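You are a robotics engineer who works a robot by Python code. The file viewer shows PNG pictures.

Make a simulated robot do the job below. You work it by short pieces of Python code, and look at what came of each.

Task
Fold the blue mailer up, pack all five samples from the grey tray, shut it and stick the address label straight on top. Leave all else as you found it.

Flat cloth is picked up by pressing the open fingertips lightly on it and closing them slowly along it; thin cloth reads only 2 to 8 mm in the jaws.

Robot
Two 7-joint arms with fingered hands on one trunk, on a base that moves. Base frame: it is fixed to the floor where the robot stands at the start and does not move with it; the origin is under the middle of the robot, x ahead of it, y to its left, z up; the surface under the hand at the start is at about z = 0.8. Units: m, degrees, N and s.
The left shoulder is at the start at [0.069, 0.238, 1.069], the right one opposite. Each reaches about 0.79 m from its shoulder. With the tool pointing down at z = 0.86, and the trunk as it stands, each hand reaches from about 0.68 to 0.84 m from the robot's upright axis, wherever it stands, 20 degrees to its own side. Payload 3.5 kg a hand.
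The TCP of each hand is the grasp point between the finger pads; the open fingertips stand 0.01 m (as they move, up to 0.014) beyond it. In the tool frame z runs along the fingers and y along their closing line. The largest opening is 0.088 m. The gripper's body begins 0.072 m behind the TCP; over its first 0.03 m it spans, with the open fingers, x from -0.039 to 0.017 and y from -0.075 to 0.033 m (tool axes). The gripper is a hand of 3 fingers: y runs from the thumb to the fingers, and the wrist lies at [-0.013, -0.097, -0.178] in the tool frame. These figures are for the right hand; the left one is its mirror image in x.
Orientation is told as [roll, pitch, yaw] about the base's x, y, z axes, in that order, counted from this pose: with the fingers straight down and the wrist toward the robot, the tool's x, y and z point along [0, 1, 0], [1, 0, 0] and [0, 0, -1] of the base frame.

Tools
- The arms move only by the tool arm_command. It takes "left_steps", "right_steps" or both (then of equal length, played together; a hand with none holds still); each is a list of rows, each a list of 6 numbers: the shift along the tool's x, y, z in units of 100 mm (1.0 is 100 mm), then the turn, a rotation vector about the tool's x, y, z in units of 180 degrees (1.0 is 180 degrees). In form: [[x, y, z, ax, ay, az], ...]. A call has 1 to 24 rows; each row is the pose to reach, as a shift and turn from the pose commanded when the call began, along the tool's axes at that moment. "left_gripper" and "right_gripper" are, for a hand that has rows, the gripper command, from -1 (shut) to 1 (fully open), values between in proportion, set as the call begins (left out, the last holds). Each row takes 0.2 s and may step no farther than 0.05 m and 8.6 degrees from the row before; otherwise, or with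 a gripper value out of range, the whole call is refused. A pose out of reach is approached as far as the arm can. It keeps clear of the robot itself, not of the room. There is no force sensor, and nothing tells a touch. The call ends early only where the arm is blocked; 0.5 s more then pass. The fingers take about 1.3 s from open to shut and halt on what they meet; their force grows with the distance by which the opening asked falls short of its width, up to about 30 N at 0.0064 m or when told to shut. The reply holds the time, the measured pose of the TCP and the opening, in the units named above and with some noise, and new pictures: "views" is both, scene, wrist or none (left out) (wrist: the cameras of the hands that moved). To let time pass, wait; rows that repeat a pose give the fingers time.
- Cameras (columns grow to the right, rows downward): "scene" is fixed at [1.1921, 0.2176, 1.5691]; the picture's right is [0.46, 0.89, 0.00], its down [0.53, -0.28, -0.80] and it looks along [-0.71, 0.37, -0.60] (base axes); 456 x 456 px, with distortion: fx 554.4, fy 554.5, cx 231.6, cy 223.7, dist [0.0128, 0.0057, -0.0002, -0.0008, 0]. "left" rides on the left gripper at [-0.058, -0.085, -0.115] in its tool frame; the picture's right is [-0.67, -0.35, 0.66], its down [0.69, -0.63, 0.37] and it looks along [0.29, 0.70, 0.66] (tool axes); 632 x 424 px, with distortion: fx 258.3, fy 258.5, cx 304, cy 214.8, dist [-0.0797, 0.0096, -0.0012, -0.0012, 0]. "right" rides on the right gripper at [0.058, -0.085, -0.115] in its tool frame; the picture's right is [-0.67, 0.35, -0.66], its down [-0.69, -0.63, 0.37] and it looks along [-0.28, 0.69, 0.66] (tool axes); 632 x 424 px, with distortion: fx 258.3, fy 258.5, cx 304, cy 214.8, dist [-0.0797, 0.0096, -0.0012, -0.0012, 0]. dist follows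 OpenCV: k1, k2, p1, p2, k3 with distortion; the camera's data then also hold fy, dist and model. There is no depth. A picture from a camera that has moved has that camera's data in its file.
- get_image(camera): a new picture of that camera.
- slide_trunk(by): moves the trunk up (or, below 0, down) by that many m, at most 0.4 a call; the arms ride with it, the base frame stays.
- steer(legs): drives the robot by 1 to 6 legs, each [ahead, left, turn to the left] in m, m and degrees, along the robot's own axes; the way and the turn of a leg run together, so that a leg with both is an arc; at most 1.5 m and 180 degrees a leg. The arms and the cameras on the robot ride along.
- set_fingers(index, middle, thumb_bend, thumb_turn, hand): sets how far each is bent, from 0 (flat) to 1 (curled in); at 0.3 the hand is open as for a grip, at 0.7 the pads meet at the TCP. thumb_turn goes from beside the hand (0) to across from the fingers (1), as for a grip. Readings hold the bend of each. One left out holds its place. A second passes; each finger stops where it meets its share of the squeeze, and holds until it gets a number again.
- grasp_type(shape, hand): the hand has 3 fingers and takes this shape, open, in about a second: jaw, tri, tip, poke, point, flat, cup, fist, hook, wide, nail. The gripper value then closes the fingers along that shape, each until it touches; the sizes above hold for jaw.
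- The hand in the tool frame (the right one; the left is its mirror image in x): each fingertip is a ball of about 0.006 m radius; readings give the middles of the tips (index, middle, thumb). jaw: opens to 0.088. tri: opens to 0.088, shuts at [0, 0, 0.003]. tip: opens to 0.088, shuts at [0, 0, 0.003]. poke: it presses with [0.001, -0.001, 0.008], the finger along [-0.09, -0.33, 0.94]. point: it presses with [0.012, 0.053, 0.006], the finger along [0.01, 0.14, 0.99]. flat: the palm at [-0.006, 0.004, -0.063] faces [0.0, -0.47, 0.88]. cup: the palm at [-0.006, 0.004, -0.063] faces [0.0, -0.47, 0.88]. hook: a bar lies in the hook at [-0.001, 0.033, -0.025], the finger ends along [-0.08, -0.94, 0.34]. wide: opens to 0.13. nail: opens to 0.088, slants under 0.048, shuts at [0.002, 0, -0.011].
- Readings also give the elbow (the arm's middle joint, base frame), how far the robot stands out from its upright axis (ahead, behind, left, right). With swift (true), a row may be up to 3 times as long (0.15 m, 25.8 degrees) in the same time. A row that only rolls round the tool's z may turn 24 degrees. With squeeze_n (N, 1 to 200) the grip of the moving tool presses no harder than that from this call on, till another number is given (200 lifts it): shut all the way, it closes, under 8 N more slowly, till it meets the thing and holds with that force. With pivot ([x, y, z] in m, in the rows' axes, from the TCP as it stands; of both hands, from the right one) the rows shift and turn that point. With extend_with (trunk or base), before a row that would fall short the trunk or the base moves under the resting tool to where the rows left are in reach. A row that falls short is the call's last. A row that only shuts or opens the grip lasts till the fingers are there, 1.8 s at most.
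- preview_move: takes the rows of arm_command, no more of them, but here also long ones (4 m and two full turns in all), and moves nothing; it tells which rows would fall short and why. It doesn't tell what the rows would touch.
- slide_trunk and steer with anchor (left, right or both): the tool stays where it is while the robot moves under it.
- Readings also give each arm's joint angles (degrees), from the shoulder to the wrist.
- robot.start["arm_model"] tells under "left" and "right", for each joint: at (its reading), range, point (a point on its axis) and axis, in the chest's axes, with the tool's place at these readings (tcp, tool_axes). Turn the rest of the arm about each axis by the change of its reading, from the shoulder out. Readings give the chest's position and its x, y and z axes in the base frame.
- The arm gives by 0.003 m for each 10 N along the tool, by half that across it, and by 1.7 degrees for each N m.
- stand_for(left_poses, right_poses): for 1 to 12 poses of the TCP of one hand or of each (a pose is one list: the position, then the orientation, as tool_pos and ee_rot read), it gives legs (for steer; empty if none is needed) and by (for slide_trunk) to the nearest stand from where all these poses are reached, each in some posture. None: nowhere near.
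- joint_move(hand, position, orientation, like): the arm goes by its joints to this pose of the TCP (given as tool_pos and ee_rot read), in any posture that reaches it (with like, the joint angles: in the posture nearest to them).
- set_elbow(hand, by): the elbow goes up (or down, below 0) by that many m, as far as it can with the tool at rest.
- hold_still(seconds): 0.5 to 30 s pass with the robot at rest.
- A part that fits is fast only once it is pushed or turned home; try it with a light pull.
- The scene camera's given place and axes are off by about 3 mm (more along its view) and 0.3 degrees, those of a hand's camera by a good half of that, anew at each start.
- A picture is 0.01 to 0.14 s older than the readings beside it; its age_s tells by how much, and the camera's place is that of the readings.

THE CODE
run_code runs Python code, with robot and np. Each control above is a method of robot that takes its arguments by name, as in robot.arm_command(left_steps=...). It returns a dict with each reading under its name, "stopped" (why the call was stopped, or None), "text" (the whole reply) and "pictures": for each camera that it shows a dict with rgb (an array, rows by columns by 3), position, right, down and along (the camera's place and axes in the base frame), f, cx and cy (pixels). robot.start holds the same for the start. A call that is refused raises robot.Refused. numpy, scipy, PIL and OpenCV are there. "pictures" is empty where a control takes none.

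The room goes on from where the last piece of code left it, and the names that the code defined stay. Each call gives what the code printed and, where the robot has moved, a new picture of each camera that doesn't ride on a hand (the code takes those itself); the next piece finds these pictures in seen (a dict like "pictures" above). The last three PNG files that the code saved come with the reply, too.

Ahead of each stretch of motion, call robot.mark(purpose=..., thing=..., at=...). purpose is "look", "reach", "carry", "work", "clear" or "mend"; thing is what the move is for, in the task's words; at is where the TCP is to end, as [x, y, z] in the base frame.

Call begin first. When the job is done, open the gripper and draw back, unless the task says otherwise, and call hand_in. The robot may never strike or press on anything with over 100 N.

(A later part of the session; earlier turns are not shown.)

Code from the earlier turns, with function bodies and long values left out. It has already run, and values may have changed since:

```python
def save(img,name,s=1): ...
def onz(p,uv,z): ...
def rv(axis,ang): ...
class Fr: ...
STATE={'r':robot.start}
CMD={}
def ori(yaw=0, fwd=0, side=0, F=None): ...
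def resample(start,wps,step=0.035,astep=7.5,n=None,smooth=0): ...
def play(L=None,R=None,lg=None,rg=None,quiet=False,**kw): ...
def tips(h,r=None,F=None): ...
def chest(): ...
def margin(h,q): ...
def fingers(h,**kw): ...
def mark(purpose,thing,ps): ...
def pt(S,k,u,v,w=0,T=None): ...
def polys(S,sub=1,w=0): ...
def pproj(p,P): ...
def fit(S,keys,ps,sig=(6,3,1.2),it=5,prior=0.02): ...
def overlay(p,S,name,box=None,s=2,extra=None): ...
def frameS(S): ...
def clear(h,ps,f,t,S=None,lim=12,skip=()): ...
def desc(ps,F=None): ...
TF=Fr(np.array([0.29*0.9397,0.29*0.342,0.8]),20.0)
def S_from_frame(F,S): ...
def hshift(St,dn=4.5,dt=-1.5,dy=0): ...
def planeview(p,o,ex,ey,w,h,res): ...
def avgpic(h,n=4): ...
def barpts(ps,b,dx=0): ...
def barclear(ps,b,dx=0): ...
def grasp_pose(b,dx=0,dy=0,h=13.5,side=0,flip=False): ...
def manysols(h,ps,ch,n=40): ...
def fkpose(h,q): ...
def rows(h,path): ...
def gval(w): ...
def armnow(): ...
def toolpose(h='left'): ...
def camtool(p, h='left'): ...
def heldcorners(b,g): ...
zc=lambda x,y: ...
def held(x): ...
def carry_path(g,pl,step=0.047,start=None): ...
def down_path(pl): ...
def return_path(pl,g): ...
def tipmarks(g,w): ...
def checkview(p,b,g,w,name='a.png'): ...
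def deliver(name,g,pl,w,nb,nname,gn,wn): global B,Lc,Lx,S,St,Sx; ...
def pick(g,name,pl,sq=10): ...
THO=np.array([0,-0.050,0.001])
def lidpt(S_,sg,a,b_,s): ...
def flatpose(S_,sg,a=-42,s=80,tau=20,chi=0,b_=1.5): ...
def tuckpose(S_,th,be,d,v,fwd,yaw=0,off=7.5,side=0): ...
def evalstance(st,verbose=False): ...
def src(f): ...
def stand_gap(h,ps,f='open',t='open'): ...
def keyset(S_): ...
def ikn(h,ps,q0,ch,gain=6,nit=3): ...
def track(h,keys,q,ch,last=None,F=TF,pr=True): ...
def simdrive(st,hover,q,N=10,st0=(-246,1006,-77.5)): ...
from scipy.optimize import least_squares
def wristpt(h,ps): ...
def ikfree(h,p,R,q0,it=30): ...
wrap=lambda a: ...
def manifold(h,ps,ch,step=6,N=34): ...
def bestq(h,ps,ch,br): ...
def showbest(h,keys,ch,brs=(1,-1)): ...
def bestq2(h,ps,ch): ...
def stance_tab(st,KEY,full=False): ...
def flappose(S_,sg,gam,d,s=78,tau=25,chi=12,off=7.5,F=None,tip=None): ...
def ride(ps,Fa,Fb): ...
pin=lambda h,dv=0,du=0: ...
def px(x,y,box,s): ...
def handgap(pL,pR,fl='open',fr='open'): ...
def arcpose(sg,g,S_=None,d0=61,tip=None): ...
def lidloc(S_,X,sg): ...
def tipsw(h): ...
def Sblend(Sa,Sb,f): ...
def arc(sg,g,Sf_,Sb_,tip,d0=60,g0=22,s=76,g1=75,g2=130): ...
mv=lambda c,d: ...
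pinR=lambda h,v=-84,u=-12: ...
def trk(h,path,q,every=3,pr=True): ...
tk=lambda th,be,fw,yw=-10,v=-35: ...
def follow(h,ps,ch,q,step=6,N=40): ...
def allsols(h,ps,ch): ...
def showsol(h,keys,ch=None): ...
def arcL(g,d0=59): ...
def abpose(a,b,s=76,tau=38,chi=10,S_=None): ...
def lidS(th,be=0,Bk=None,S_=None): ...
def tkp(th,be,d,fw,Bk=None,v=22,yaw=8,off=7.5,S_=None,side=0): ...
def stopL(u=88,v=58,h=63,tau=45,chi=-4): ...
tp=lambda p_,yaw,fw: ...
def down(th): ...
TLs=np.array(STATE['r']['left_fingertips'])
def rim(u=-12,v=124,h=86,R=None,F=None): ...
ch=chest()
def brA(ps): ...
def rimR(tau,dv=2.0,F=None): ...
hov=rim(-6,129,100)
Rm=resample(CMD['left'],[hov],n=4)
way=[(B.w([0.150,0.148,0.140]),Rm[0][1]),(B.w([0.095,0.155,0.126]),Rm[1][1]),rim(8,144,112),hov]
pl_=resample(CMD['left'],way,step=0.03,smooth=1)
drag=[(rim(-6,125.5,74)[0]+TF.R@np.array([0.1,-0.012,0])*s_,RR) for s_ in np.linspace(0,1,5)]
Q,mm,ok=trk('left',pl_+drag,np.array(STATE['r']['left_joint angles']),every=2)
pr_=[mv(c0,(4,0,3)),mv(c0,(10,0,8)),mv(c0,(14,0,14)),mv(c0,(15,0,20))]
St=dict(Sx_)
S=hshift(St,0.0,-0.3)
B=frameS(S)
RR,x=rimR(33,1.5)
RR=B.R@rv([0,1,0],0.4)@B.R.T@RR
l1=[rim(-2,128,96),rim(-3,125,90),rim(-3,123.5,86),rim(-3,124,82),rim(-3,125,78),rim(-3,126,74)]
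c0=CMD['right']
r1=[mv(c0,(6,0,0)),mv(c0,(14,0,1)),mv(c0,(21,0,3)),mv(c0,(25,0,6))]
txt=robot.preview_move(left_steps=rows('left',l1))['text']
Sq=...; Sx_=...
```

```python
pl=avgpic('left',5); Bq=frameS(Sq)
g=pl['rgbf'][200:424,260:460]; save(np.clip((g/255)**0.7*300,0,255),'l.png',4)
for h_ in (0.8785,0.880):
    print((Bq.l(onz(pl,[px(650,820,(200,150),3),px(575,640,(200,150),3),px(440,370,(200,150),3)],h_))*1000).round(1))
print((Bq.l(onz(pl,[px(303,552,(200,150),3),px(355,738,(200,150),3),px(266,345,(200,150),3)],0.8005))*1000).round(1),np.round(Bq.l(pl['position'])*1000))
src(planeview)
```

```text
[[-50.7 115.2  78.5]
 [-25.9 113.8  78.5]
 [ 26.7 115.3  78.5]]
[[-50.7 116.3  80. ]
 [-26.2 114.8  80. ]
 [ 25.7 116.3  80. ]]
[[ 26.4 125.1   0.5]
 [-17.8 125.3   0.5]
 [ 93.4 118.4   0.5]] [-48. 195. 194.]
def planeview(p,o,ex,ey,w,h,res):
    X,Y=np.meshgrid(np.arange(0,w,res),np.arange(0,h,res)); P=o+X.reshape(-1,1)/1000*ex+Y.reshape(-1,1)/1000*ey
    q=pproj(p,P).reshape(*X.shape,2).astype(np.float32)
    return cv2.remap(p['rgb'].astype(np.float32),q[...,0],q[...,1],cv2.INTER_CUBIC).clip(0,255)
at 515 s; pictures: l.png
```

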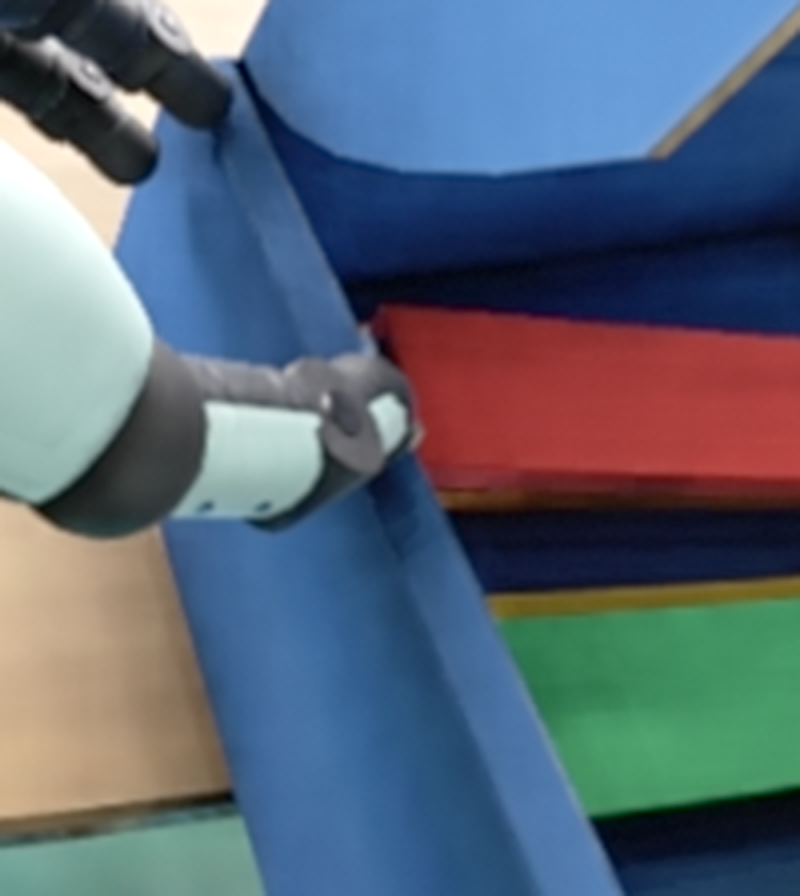

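```python
St=dict(Sx_); S=hshift(St,0.0,-0.8); B=frameS(S)
RR,x=rimR(33,0.5); RR=B.R@rv([0,1,0],0.4)@B.R.T@RR
r=fingers('left',middle=0.1)
l1=[rim(-3,129.5,83),rim(-3,128,90),rim(-3,123,90.5),rim(-3,122.3,87),rim(-3,122.8,82),rim(-3,123.8,77),rim(-3,124.8,72)]
r=play(l1)
p=avgpic('scene',3); pl=avgpic('left',3)
Sx_=fit(St,['u','v','yaw','Bk','lid'],[p],sig=(3,1.2)); Sq=hshift(Sx_,0.0,-0.8)
print(np.round(TF.l(frameS(Sq).o)*1000,1),frameS(Sq).yaw-TF.yaw,tips('left',F=frameS(Sq)).round(1),r['left_fingertips'])
g=pl['rgbf'][160:424,230:470]; save(np.clip((g/255)**0.7*300,0,255),'l.png',3.5)
```

```text
left [0.46, 0.13, 0.5, 0.95] [[-0.0082, 0.0318, 0.0028], [0.0089, 0.0737, -0.0051], [-0.0065, -0.0285, 0.0013]] None
t 517.8 stopped None base [-0.1903, 0.3616, 15.8] chest [-0.2023, 0.3603, 1.2274]
  left tcp [ 31.6 128.5  79.3] err [-2.  -0.9  8. ] 1.3 w 0.0531 bend [0.44, 0.1, 0.55, 0.95] q [-6, 35, -23, 120, -158, 36, -122] elb [-279.  472.  172.]
      tips [[66.0, 122.4, 84.1], [108.3, 142.3, 70.3], [-1.8, 122.6, 84.7]]
  right tcp [123.3  15.  262.8] err [-1.4  1.1 -0.9] 0.3 w 0.085 bend [0.3, 0.3, 0.27, 0.97] q [60, 13, -44, 105, 54, -126, 101] elb [-118. -212.  277.]
      tips [[171.4, 14.9, 271.5], [171.8, 0.6, 271.7], [75.0, 19.9, 250.7]]
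{'u': -123.7, 'v': 16.2, 'yaw': -16.0, 'F': 89.0, 'h': 0.0, 'rx': 0.0, 'ry': 0.0, 'Bk': 89.2, 'eFL': 90.0, 'eFR': 90.0, 'eBL': 90.0, 'lid': 9.3, 'eBR': 90.9, 'sR': 90.0, 'rollR': 180.0, 'sL': 90.0, 'rollL': 180.0, 'dR': 88.0, 'dL': 90.0, 'tuck': 0.1} 5
[ 31.4 375.2   0. ] 6.999983746194793 [[ 64.2 125.   84.1]
 [106.4 145.2  70.3]
 [ -3.6 124.5  84.7]] [[-0.0095, 0.0338, 0.003], [0.01, 0.0776, -0.0059], [-0.0056, -0.0339, 0.0017]]
at 518 s; pictures: scene, l.png
```

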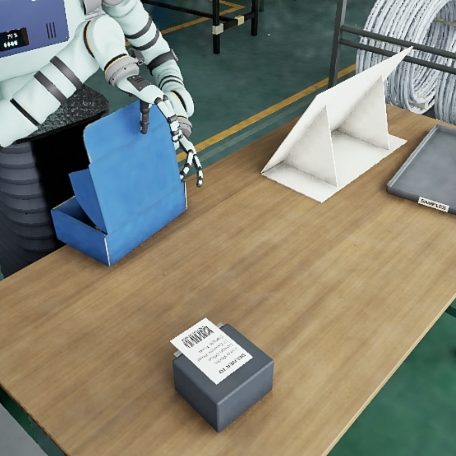

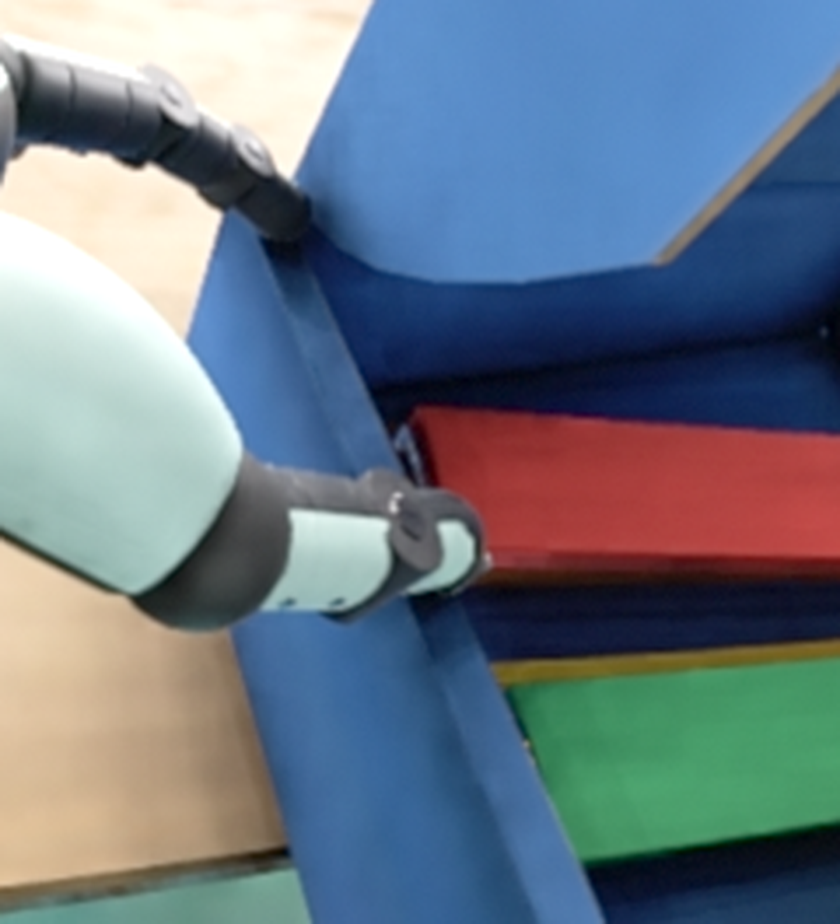

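```python
St=dict(Sx_); S=hshift(St,0.0,-0.8); B=frameS(S)
dr=TF.R@np.array([0.114,-0.008,0]); Sn=S_from_frame(Fr(B.o+dr,B.yaw),S)
c0=CMD['left']; ss=[0.03,0.1,0.22,0.37,0.53,0.68,0.82,0.93,1.0]
l1=[(c0[0]+dr*s_-np.array([0,0,0.002*min(1,s_*8)]),c0[1]) for s_ in ss]
goal=tkp(81,0,54,10,89,v=60,yaw=2,off=27,S_=Sn); c1=CMD['right']
Rr_=resample(c1,[goal],n=len(ss))
r1=[(c1[0]+dr*s_+(goal[0]-dr-c1[0])*(i+1)/len(ss),Rr_[i][1]) for i,s_ in enumerate(ss)]
for a,b,s_ in zip(l1,r1,ss):
    Si=S_from_frame(Fr(B.o+dr*s_,B.yaw),S); print(lidloc(Si,b[0]+b[1]@THO,1).round(),handgap(a,b),clear('right',b,'open','open',Si,lim=15))
txt=robot.preview_move(left_steps=rows('left',l1),right_steps=rows('right',r1))['text']; print(txt[:200])
if txt.startswith('every row'):
    mark('mend','blue mailer',l1[-1])
    r=play(l1,r1)
    p=avgpic('scene',3); pl=avgpic('left',3); pr=avgpic('right',2)
    Sx_=fit(S_from_frame(Fr(frameS(St).o+dr,frameS(St).yaw),St),['u','v','yaw','Bk','lid'],[p],sig=(6,3,1.2)); Sq=hshift(Sx_,0.5,-0.8)
    print(np.round(TF.l(frameS(Sq).o)*1000,1),frameS(Sq).yaw-TF.yaw,tips('left',F=frameS(Sq)).round(1))
    overlay(p,Sx_,'sc.png',box=(20,20,320,310),s=3); overlay(pl,Sq,'l.png'); overlay(pr,Sq,'r.png')
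```

```text
[-88. -22. 176.] ('cam', 'cam', 174) tuck:th 13,thtip 11
[-83. -22. 180.] ('cam', 'cam', 177) tuck:th 14,thtip 12
[-79. -23. 185.] ('cam', 'cam', 180) tuck:th 14,thtip 12
[-75. -23. 189.] ('cam', 'cam', 182) tuck:th 15,thtip 13
[-71. -24. 193.] ('cam', 'cam', 185) tuck:thtip 13
[-66. -24. 197.] ('cam', 'cam', 187) tuck:thtip 14
[-62. -24. 202.] ('cam', 'cam', 190) tuck:thtip 14
[-58. -25. 206.] ('cam', 'thtip', 191) tuck:thtip 15
[-54. -26. 210.] ('cam', 'thtip', 190) 
every row is in reach
left fingertips at the last pose, as now bent (base frame): [[0.287, 0.636, 0.874], [0.314, 0.672, 0.86], [0.226, 0.604, 0.876]]
right fingertips at the last pose, as now bent (b
t 520.7 stopped None base [-0.1902, 0.3616, 15.8] chest [-0.2042, 0.3609, 1.2281]
  left tcp [141.9 108.8  78.4] err [-2.1 -1.1  9.1] 0.5 w 0.0451 bend [0.54, 0.1, 0.55, 0.94] q [15, 35, -27, 99, -147, 35, -124] elb [-177.  445.  186.]
      tips [[165.6, 104.4, 81.8], [218.5, 123.2, 68.7], [106.8, 101.9, 85.5]]
  right tcp [235.8  42.2 297.5] err [ 0.4  2.3 -2.3] 0.4 w 0.0849 bend [0.3, 0.3, 0.32, 0.97] q [79, 11, -46, 70, 56, -94, 77] elb [ -75. -177.  375.]
      tips [[283.7, 48.6, 303.9], [286.1, 34.5, 303.9], [186.6, 40.6, 287.7]]
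{'u': -61.8, 'v': 2.5, 'yaw': -25.5, 'F': 89.0, 'h': 0.0, 'rx': 0.0, 'ry': 0.0, 'Bk': 80.8, 'eFL': 90.0, 'eFR': 90.0, 'eBL': 90.0, 'lid': 3.5, 'eBR': 90.9, 'sR': 90.0, 'rollR': 180.0, 'sL': 90.0, 'rollL': 180.0, 'dR': 88.0, 'dL': 90.0, 'tuck': 0.1} 26
[ 94.3 386.7   0. ] -2.4743184973089427 [[ 83.9 116.   81.8]
 [132.9 143.1  68.7]
 [ 26.3 103.8  85.5]]
at 521 s; pictures: scene, sc.png, l.png, r.png
```

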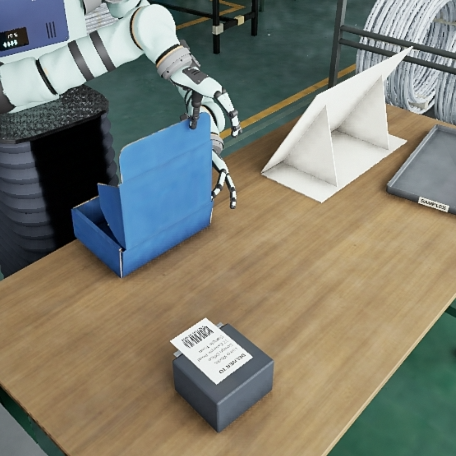

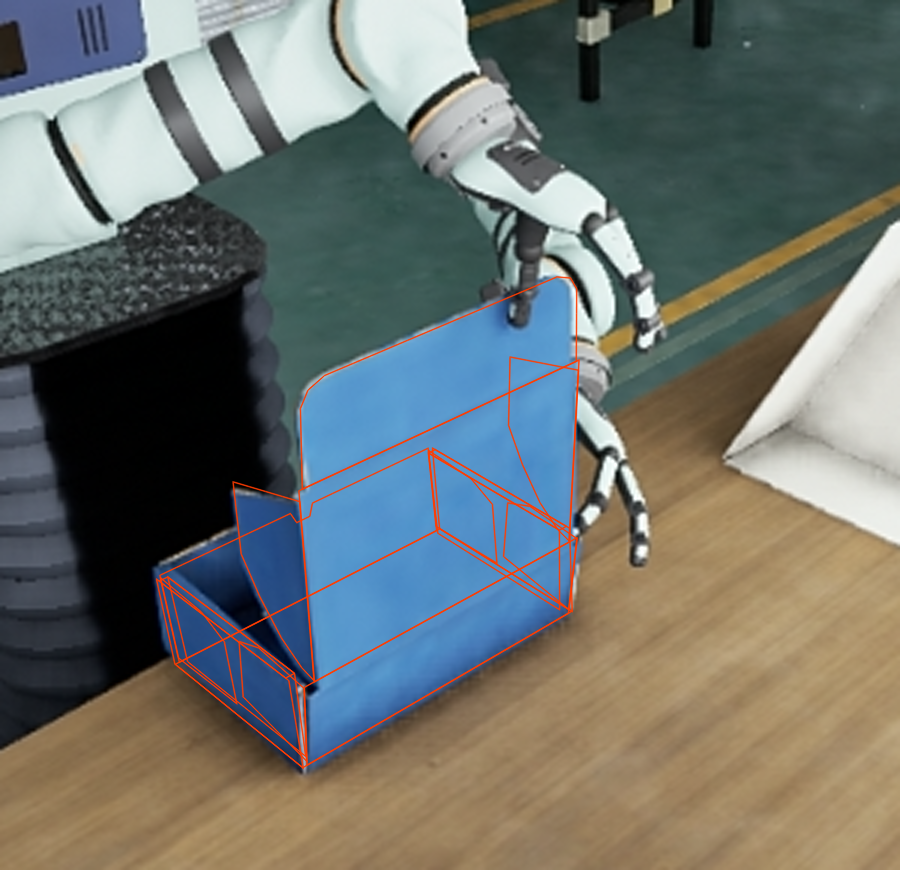

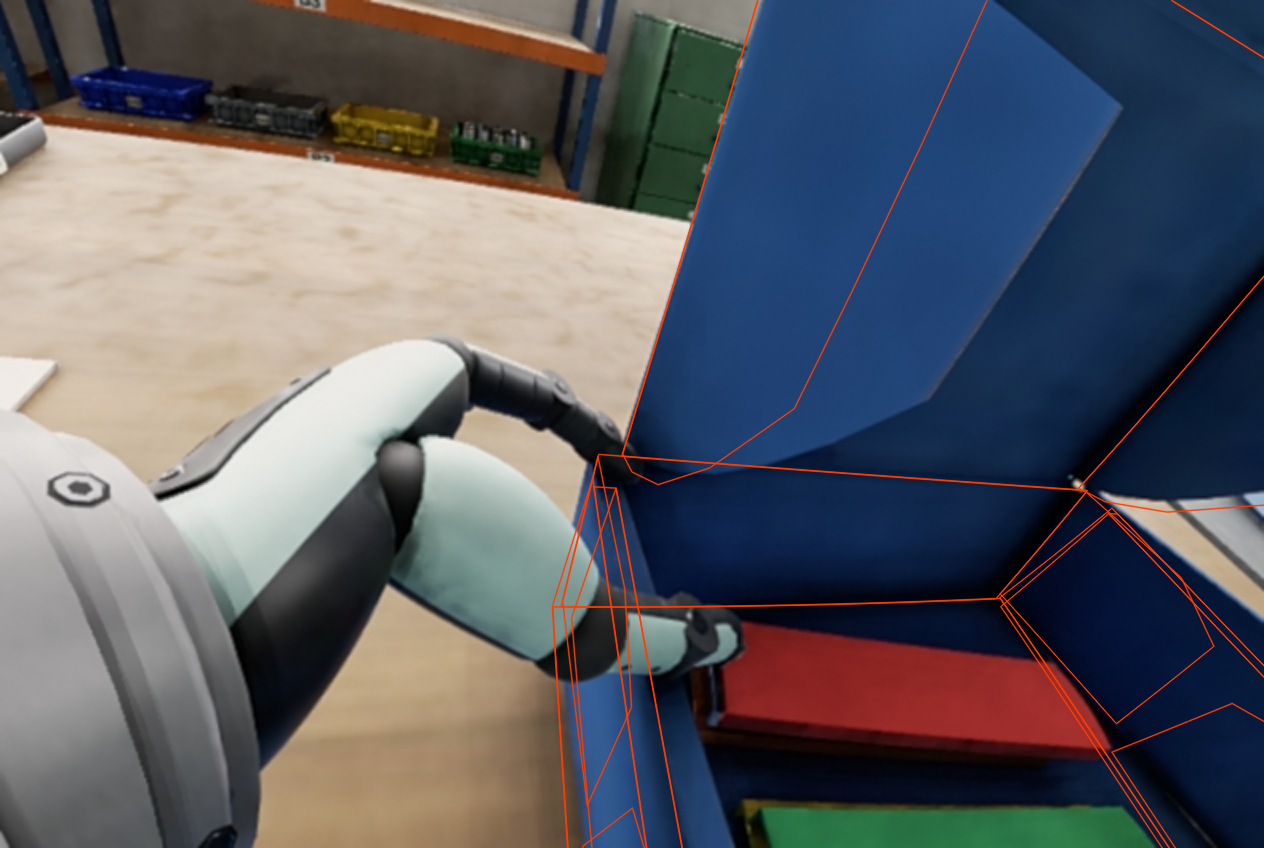

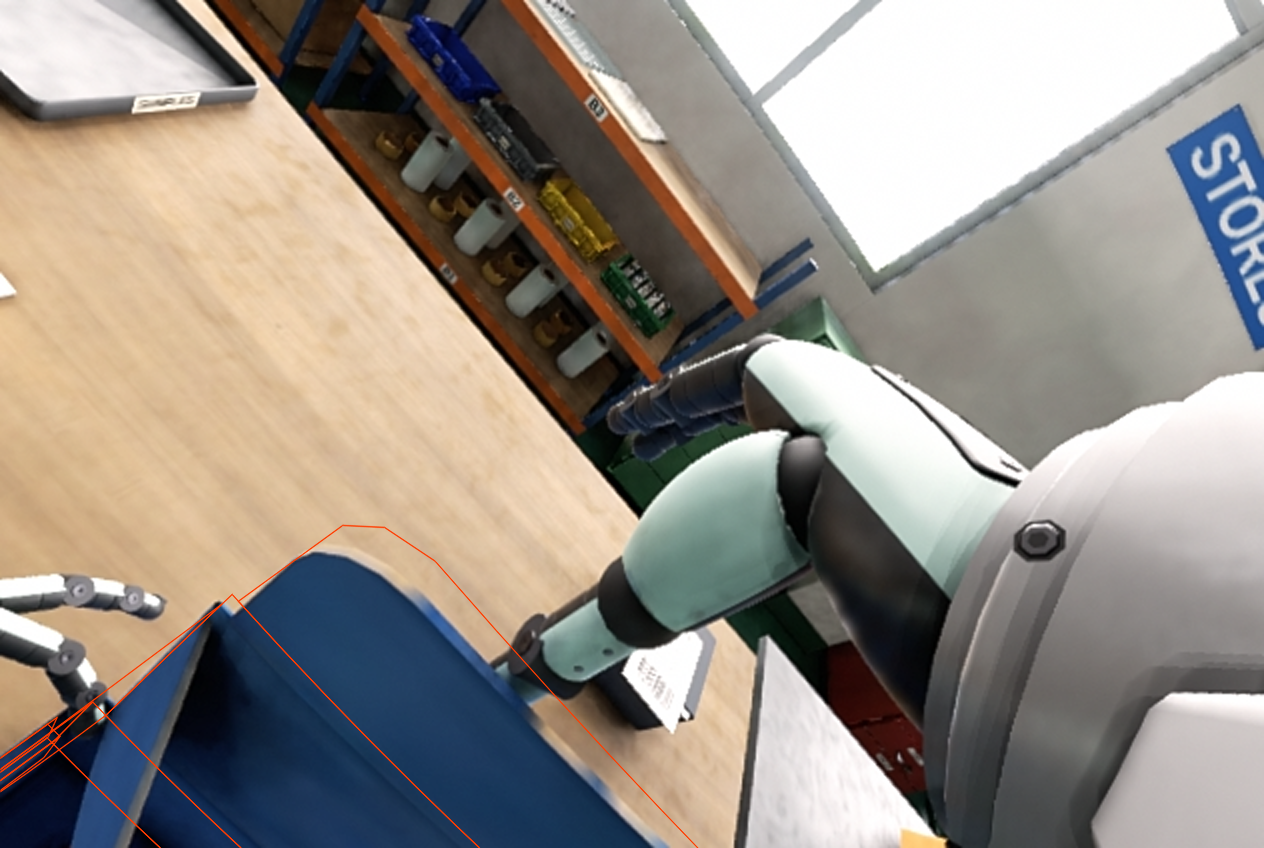

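```python
p=avgpic('scene',4); pl=avgpic('left',4); pr=avgpic('right',3)
Sx_=fit(dict(Sx_,dL=115,Bk=84),['u','v','yaw','Bk','lid','dR','ry','rx','h','tuck'],[p],sig=(3,1.2),it=8); Sq=hshift(Sx_,0.5,-0.8)
print(np.round(TF.l(frameS(Sq).o)*1000,1),frameS(Sq).yaw-TF.yaw,tips('left',F=frameS(Sq)).round(1),np.round(TF.l(polys(Sq)['base'])*1000))
print([lidloc(Sq,x,1).round(1) for x in tipsw('right')])
overlay(p,Sx_,'sc.png',box=(60,90,260,290),s=5); overlay(pl,Sq,'l.png'); g=pl['rgbf'][160:424,230:470]; save(np.clip((g/255)**0.6*300,0,255),'l2.png',3.5)
```

```text
{'u': -63.8, 'v': 2.0, 'yaw': -24.5, 'F': 89.0, 'h': 4.4, 'rx': 0.1, 'ry': 5.4, 'Bk': 82.7, 'eFL': 90.0, 'eFR': 90.0, 'eBL': 90.0, 'lid': 7.8, 'eBR': 90.9, 'sR': 90.0, 'rollR': 180.0, 'sL': 90.0, 'rollL': 180.0, 'dR': 86.9, 'dL': 115.0, 'tuck': 4.9} 10
[ 92.6 385.5   0. ] -1.4772403422881446 [[ 87.5 115.8  81.8]
 [137.  142.   68.7]
 [ 29.7 104.5  85.5]] [[ 11. 263.  13.]
 [ 17. 513.  14.]
 [174. 508.  -1.]
 [168. 259.  -2.]]
[array([-35.1, -96.7, 239.4]), array([ -48.7, -101.1,  239.8]), array([-57.4,  -3.6, 215.2])]
at 521 s; pictures: sc.png, l.png, l2.png
```

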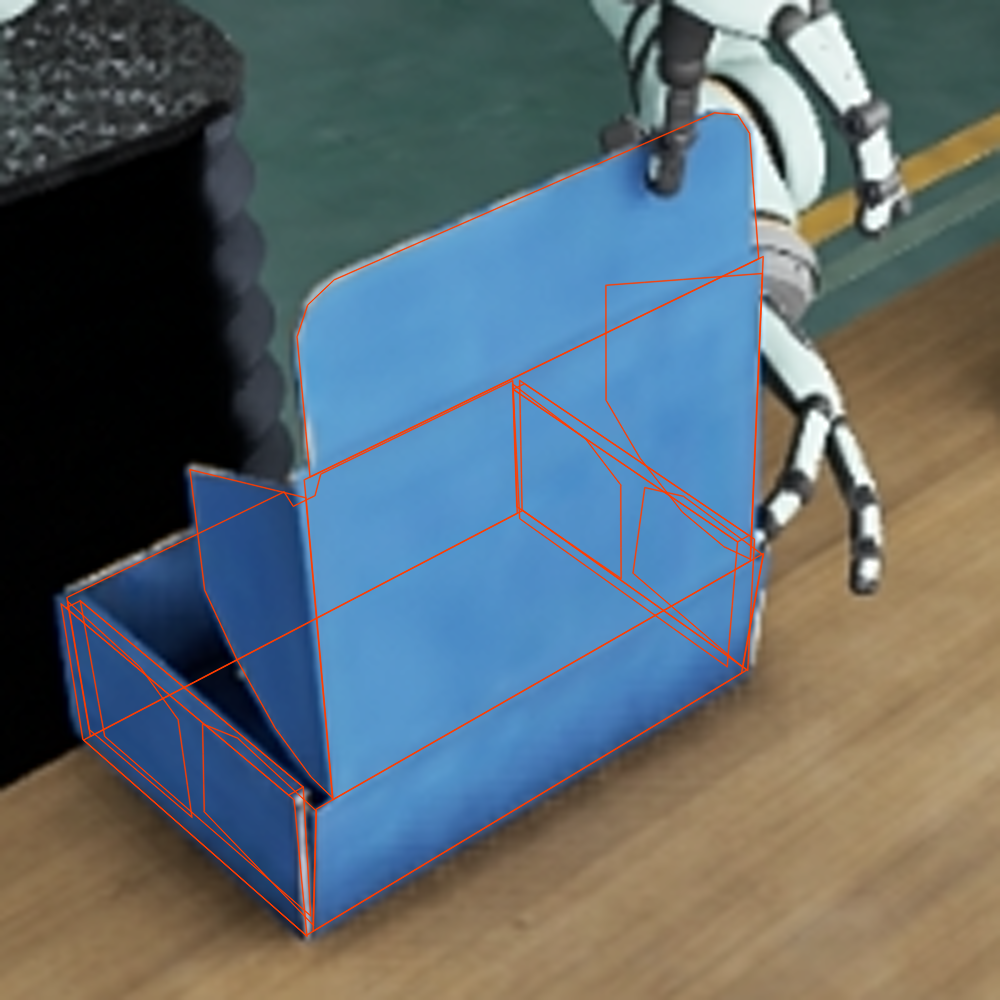

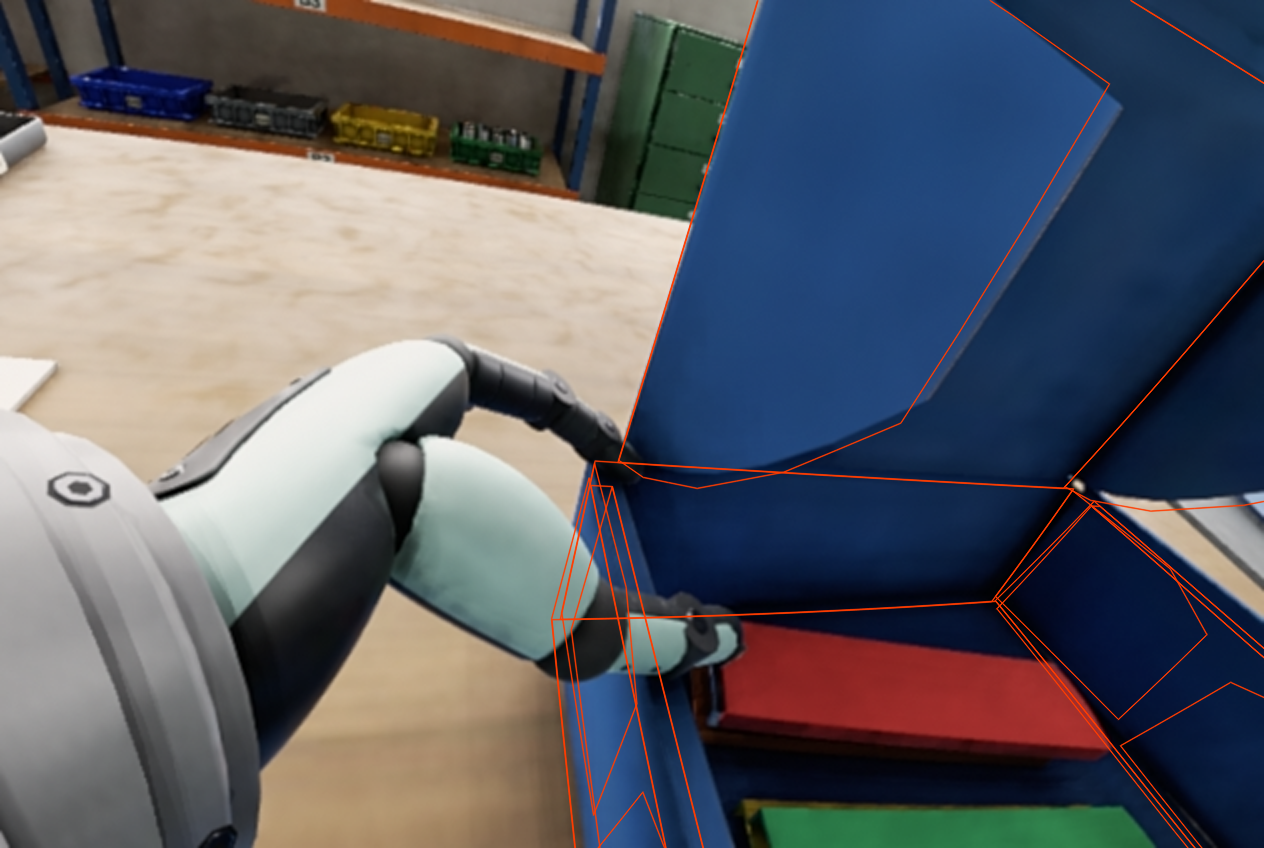

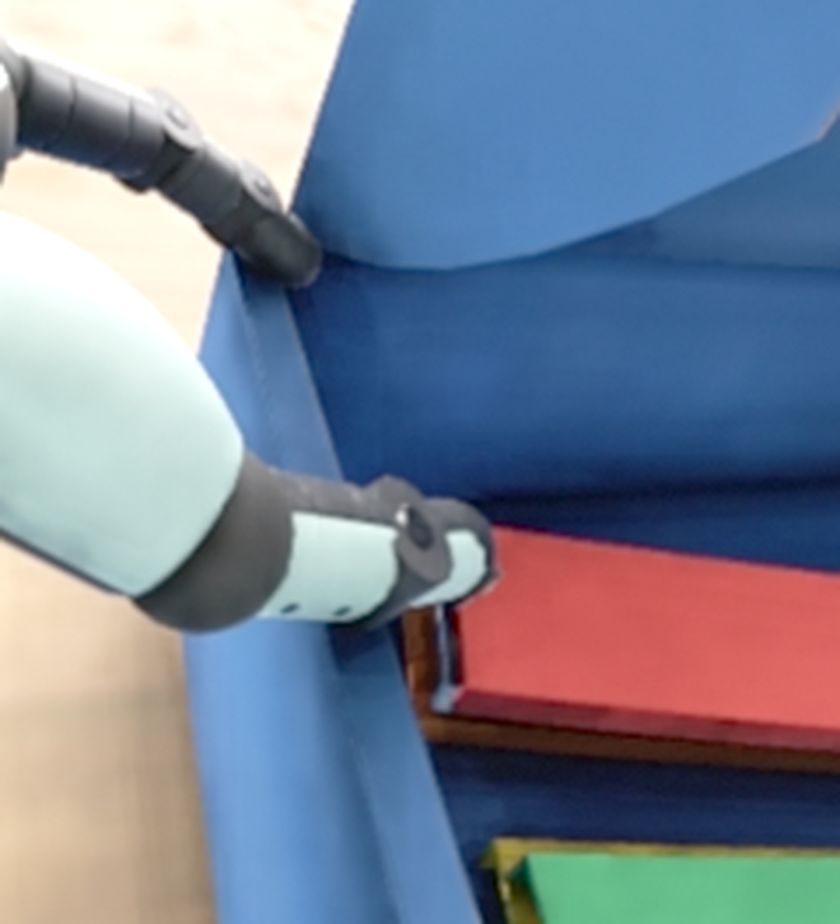

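```python
St=dict(Sx_,h=0,ry=0,rx=0,Bk=85,lid=9,tuck=2,dL=90,dR=88); S=hshift(St,0.0,-1.5); B=frameS(S); print(np.round(TF.l(B.o)*1000,1),B.yaw-TF.yaw,tips('left').round(1),desc(CMD['left']))
TLs=np.array([[-0.0052,0.035,0.0034],[0.0087,0.0353,0.0027],[-0.0002,-0.0368,0.0034]])
def cornerR(tau,dv=-21,dh=-16):
    f=lambda x:(B.R.T@ori(x[0],x[1],-(90-tau),B)@(TLs[0]-TLs[2]))[1:]*1000-[dv,dh]
    x=least_squares(f,[0,0]).x; return ori(x[0],x[1],-(90-tau),B),x
qn=np.array(STATE['r']['left_joint angles']); ch=chest()
for tau in (30,36,42,48):
    R_,x=cornerR(tau); a=rim(30,123,80,R_)
    way=[mv(CMD['left'],(-10,8,22)),rim(40,152,104,R_),a]
    Q,mm,ok=trk('left',resample(CMD['left'],way,step=0.02),qn,pr=False)
    print(tau,x.round(1),(B.R.T@R_@(TLs-TLs[2]).T*1000).T.round().tolist(),brA(a),'track',round(mm),ok,np.round(Q[-1]).astype(int).tolist(),clear('left',rim(30,123,86,R_),'open','open',lidS(80,0,86),lim=6),stand_gap('left',a))
```

```text
[ 92.1 384.8   0. ] -1.4772403422881446 [[ 88.  116.5  81.8]
 [137.5 142.8  68.7]
 [ 30.2 105.2  85.5]] ([66.0, 119.0, 69.0], [[-0.16, 0.52, -0.84], [0.98, 0.2, -0.07], [0.13, -0.83, -0.54]])
30 [-15.4 -16.3] [[67.0, -21.0, -16.0], [66.0, -13.0, -27.0], [0.0, 0.0, 0.0]] ([76, 49, -118, 75, -135, -34, -43], 29) track 2 False [35, 44, -43, 79, -90, 48, -170]  ('wrist', 54)
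36 [-15.  -16.1] [[67.0, -21.0, -16.0], [67.0, -12.0, -26.0], [0.0, 0.0, 0.0]] ([81, 49, -122, 78, -135, -28, -46], 25) track 7 False [41, 48, -52, 81, -90, 44, -165]  ('wrist', 66)
42 [-14.7 -15.8] [[67.0, -21.0, -16.0], [67.0, -11.0, -26.0], [0.0, 0.0, 0.0]] ([84, 49, -124, 80, -141, -22, -46], 23) track 2 True [45, 49, -58, 80, -89, 42, -165]  ('wrist', 80)
48 [-14.4 -15.5] [[67.0, -21.0, -16.0], [68.0, -10.0, -25.0], [0.0, 0.0, 0.0]] ([88, 47, -128, 83, -142, -17, -48], 19) track 6 True [41, 45, -48, 83, -110, 53, -162]  ('wrist', 95)
at 521 s; pictures: none, as the robot has not moved
```

```python
RC,x=cornerR(46); c0=CMD['left']
hov=rim(36,150,104,RC)
l0=[mv(c0,(-5,0,2)),mv(c0,(-11,1,6)),mv(c0,(-15,4,13)),mv(c0,(-16,10,22)),mv(c0,(-15,22,30))]
l1=resample(l0[-1],[(mv(c0,(-8,38,33))[0],resample(c0,[hov],n=3)[0][1]),hov],step=0.02,astep=7)
fin=[rim(35,132,98,RC),rim(33,123,92,RC),rim(33,126,70,RC)]
txt=robot.preview_move(left_steps=rows('left',l0+l1+fin))['text']; print(txt[:300])
print([clear('left',p_,'open','open',lidS(86),lim=5) for p_ in l1])
if txt.startswith('every row'):
    mark('mend','blue mailer',hov)
    r=play(l0,quiet=True)
    if not r['stopped']:
        r=play(l1,lg=gval(60),squeeze_n=30)
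    p=avgpic('scene',3); pl=avgpic('left',3); pr=avgpic('right',2)
    Sx_=fit(St,['u','v','yaw','Bk','lid','dR','tuck'],[p],sig=(5,3,1.2)); Sq=hshift(Sx_,0.5,-0.8)
    print(np.round(TF.l(frameS(Sq).o)*1000,1),frameS(Sq).yaw-TF.yaw,tips('left',F=frameS(Sq)).round(1),[lidloc(Sq,x,1).round(1) for x in tipsw('right')])
    overlay(p,Sx_,'sc.png',box=(20,20,320,310),s=3); overlay(pl,Sq,'l.png'); overlay(pr,Sq,'r.png')
```

```text
every row is in reach
left fingertips at the last pose, as now bent (base frame): [[0.279, 0.621, 0.859], [0.328, 0.643, 0.84], [0.222, 0.618, 0.875]]
['', '', '', '', '']
t 523.4 stopped None base [-0.1903, 0.3616, 15.8] chest [-0.1979, 0.3622, 1.2283]
  left tcp [ 70.8 141.8  96.3] err [-0.7 -1.6 -0. ] 0.2 w 0.0586 bend [0.44, 0.43, 0.43, 0.99] q [39, 49, -43, 86, -107, 57, -165] elb [-201.  435.  278.]
      tips [[102.2, 128.2, 87.8], [102.5, 138.8, 78.4], [35.7, 148.3, 103.9]]
  right tcp [170.4  65.5 295.7] err [ 3.9  2.6 -4.1] 0.4 w 0.085 bend [0.3, 0.3, 0.27, 0.97] q [79, 11, -46, 71, 56, -94, 78] elb [-105. -201.  371.]
      tips [[216.9, 78.9, 302.1], [221.3, 65.3, 302.1], [122.1, 56.7, 285.9]]
{'u': -49.9, 'v': 2.9, 'yaw': -27.8, 'F': 89.0, 'h': 0.0, 'rx': 0.0, 'ry': 0.0, 'Bk': 84.6, 'eFL': 90.0, 'eFR': 90.0, 'eBL': 90.0, 'lid': 4.5, 'eBR': 90.9, 'sR': 90.0, 'rollR': 180.0, 'sL': 90.0, 'rollL': 180.0, 'dR': 86.9, 'dL': 90.0, 'tuck': 1.5} 9
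[105.  391.8   0. ] -4.768574145291737 [[ 82.3 125.8  87.8]
 [ 82.  136.4  78.4]
 [ 14.9 142.1 103.9]] [array([ -30.3, -109.8,  225.8]), array([ -43.6, -115. ,  225.8]), array([-57.9, -16.7, 208.1])]
at 523 s; pictures: scene, sc.png, l.png, r.png
```

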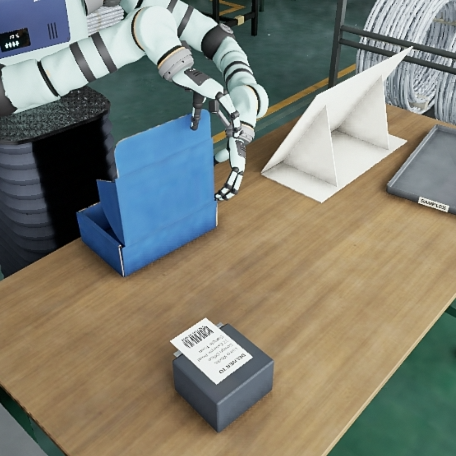

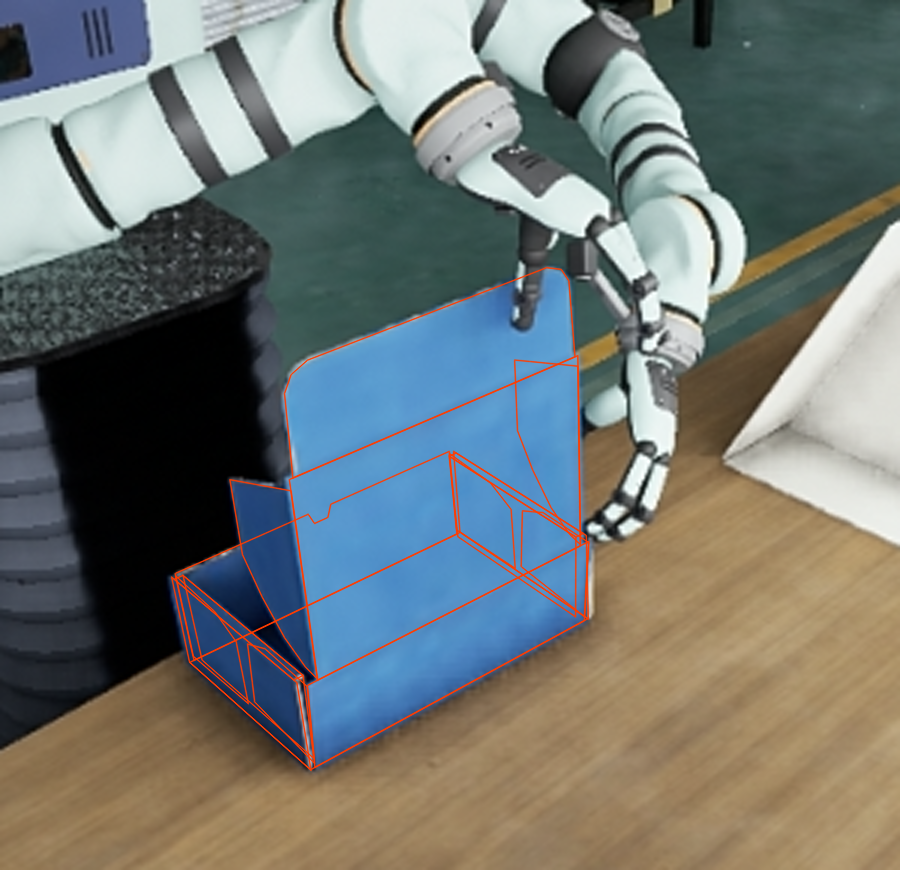

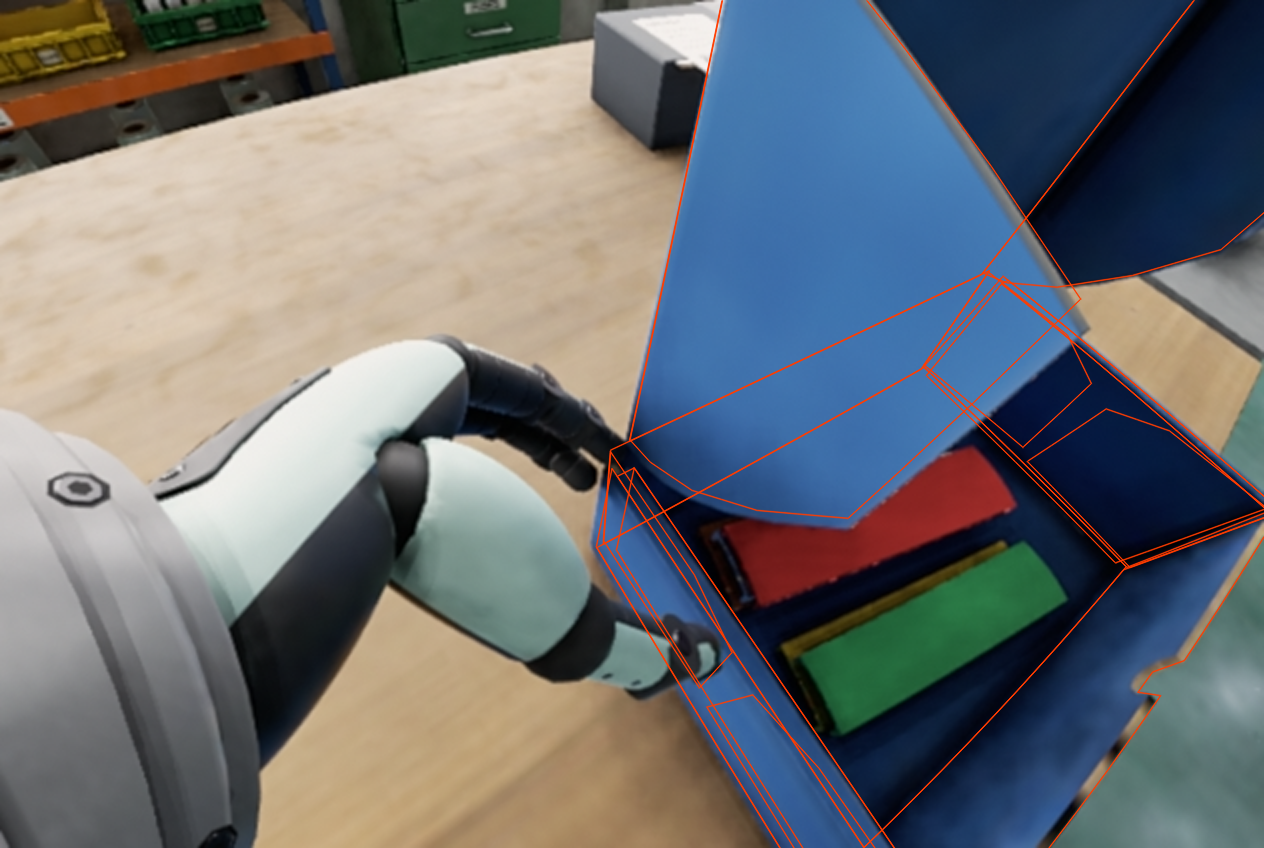

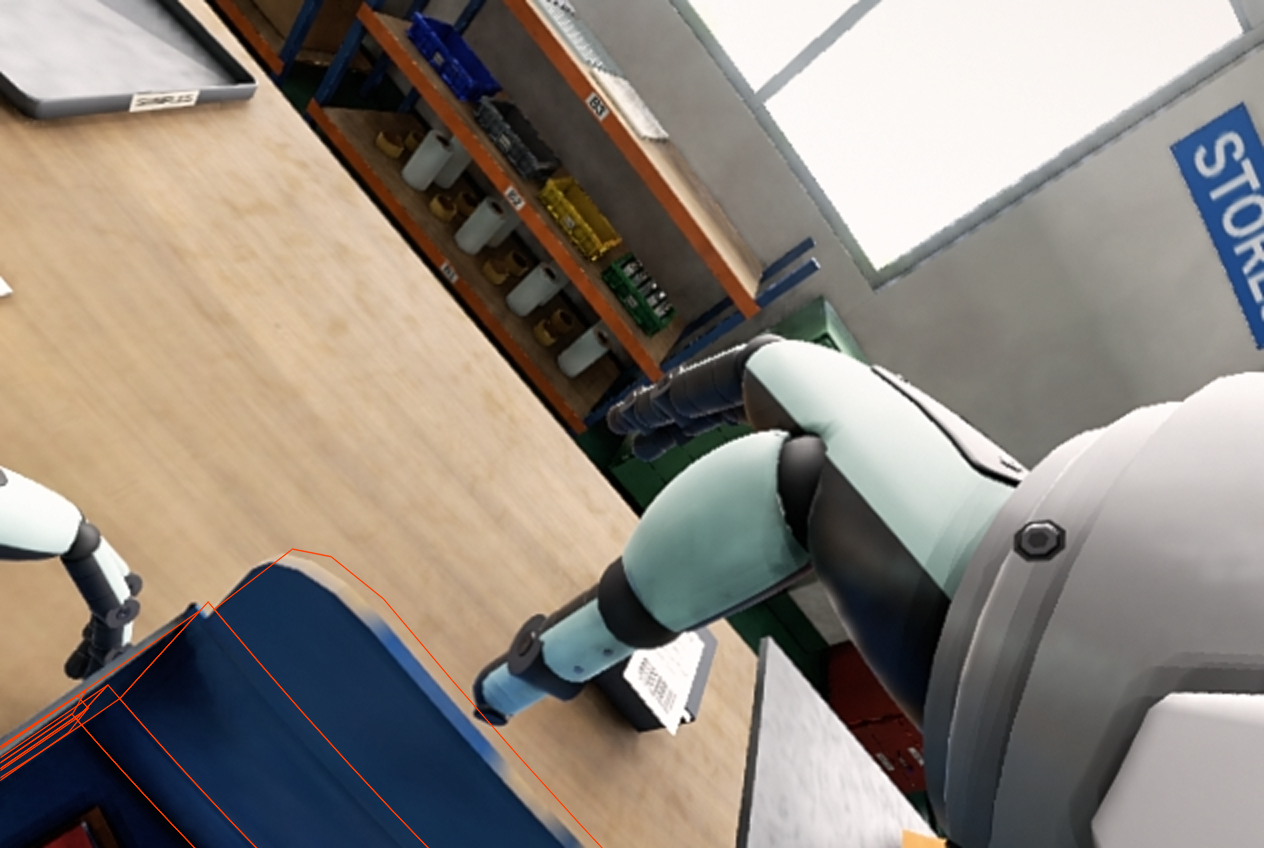

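```python
St=dict(Sx_); S=hshift(St,0.5,-0.8); B=frameS(S); pl=avgpic('left',4)
q2=lambda *a:[[x/2-.25,y/2-.25] for x,y in a]
print('red',(B.l(onz(pl,q2((722,522),(755,607),(975,447),(1016,505)),0.827))*1000).round().tolist())
print('orange',(B.l(onz(pl,q2((700,528),(738,612)),0.811))*1000).round().tolist())
print('green',(B.l(onz(pl,q2((798,657),(838,735),(1025,542),(1068,597)),0.819))*1000).round().tolist(),'yellow',(B.l(onz(pl,q2((778,650),(828,733)),0.811))*1000).round().tolist())
for g in (80,83,86,90):
    S_=dict(S,dL=g); print(g,(pproj(pl,np.array([pt(S_,'dL',280,182,-1.5),pt(S_,'dL',222,182,-1.5),pt(S_,'dL',196,166,-1.5)]))*2).round().tolist())
overlay(pl,dict(S,dL=85),'l.png',box=(280,0,632,424),s=3)
```

```text
red [[55.0, 77.0, 27.0], [18.0, 87.0, 27.0], [19.0, -73.0, 27.0], [-15.0, -64.0, 27.0]]
orange [[61.0, 80.0, 11.0], [20.0, 88.0, 11.0]]
green [[-8.0, 81.0, 19.0], [-39.0, 86.0, 19.0], [-32.0, -60.0, 19.0], [-62.0, -56.0, 19.0]] yellow [[-2.0, 83.0, 11.0], [-38.0, 86.0, 11.0]]
80 [[1010.0, 326.0], [795.0, 544.0], [721.0, 525.0]]
83 [[1032.0, 320.0], [810.0, 538.0], [731.0, 522.0]]
86 [[1052.0, 313.0], [825.0, 531.0], [740.0, 518.0]]
90 [[1074.0, 302.0], [842.0, 521.0], [752.0, 512.0]]
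at 523 s; pictures: l.png
```

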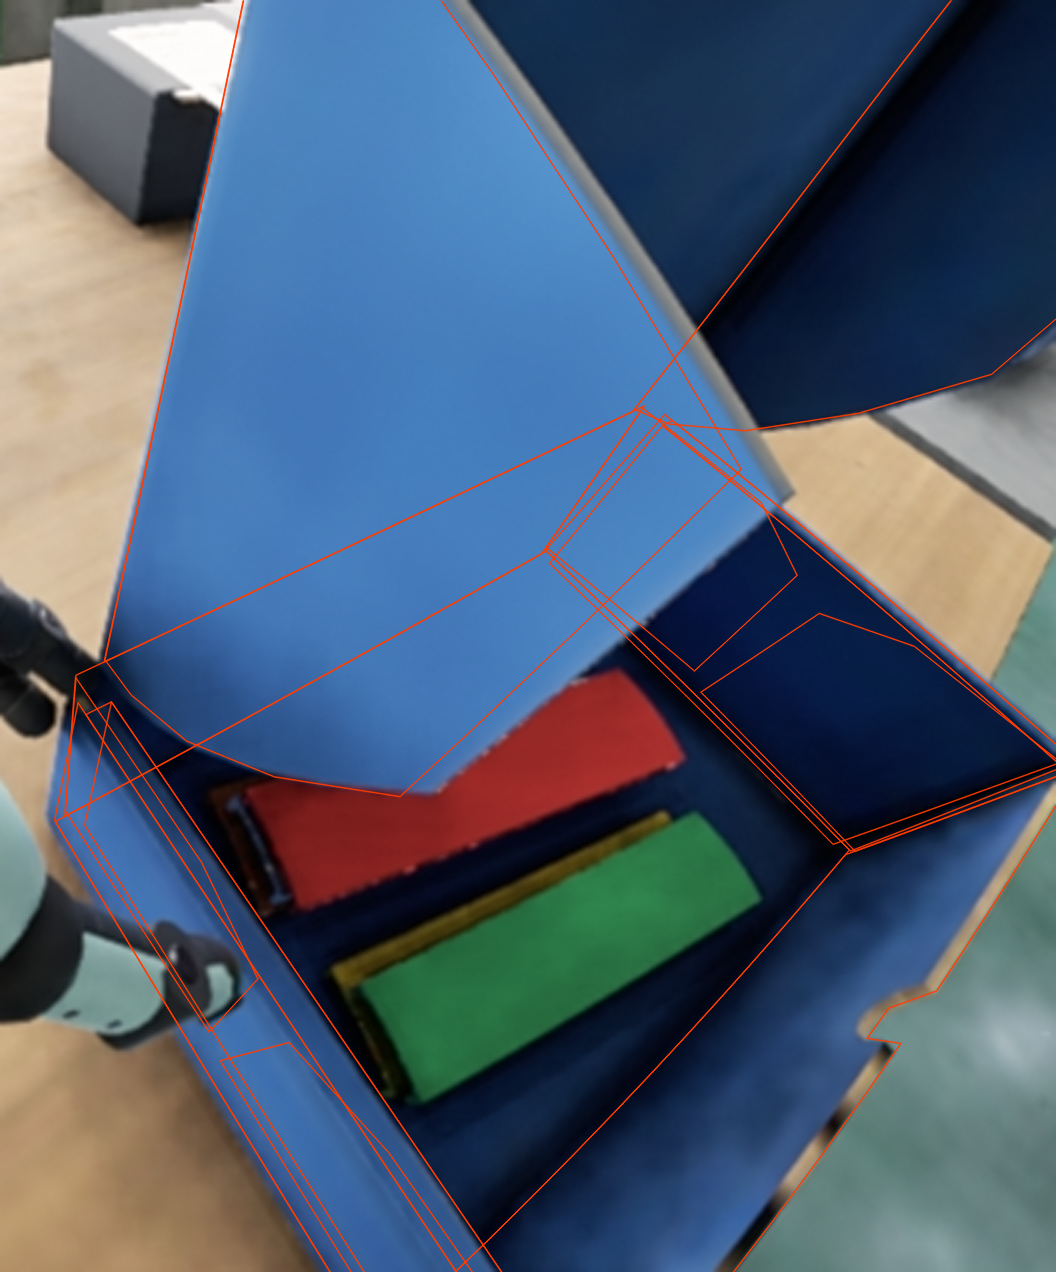

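```python
TLs=np.array(STATE['r']['left_fingertips']); RC,x=cornerR(46)
l1=[rim(26,143,104,RC),rim(34,141,103,RC),rim(35,132,98,RC),rim(34,124,93,RC),rim(33,122,90,RC),rim(33,122,86,RC),rim(33,123.2,80,RC),rim(33,124.6,75,RC),rim(33,126,70,RC)]
txt=robot.preview_move(left_steps=rows('left',l1))['text']; print(txt[:300])
if txt.startswith('every row'):
    mark('reach','blue mailer',l1[-1])
    r=play(l1)
    p=avgpic('scene',3); pl=avgpic('left',3)
    Sx_=fit(St,['u','v','yaw','Bk','lid'],[p],sig=(3,1.2)); Sq=hshift(Sx_,0.5,-0.8)
    print(np.round(TF.l(frameS(Sq).o)*1000,1),frameS(Sq).yaw-TF.yaw,tips('left',F=frameS(Sq)).round(1),r['left_fingertips'],[lidloc(Sq,x,1).round(1) for x in tipsw('right')])
    overlay(p,Sx_,'sc.png',box=(60,90,280,290),s=4); overlay(pl,Sq,'l.png')
```

```text
left hand would fall short: row 2, 7, 8, 9 (row 2: joint 7 at its end (1 is at the shoulder); short by 0.007 m and 0.0 degrees; another posture of the arm reaches the last pose; with extend_with the robot looks for a place from which the rows are in reach)
left fingertips at the last pose, as now be
at 523 s; pictures: scene
```

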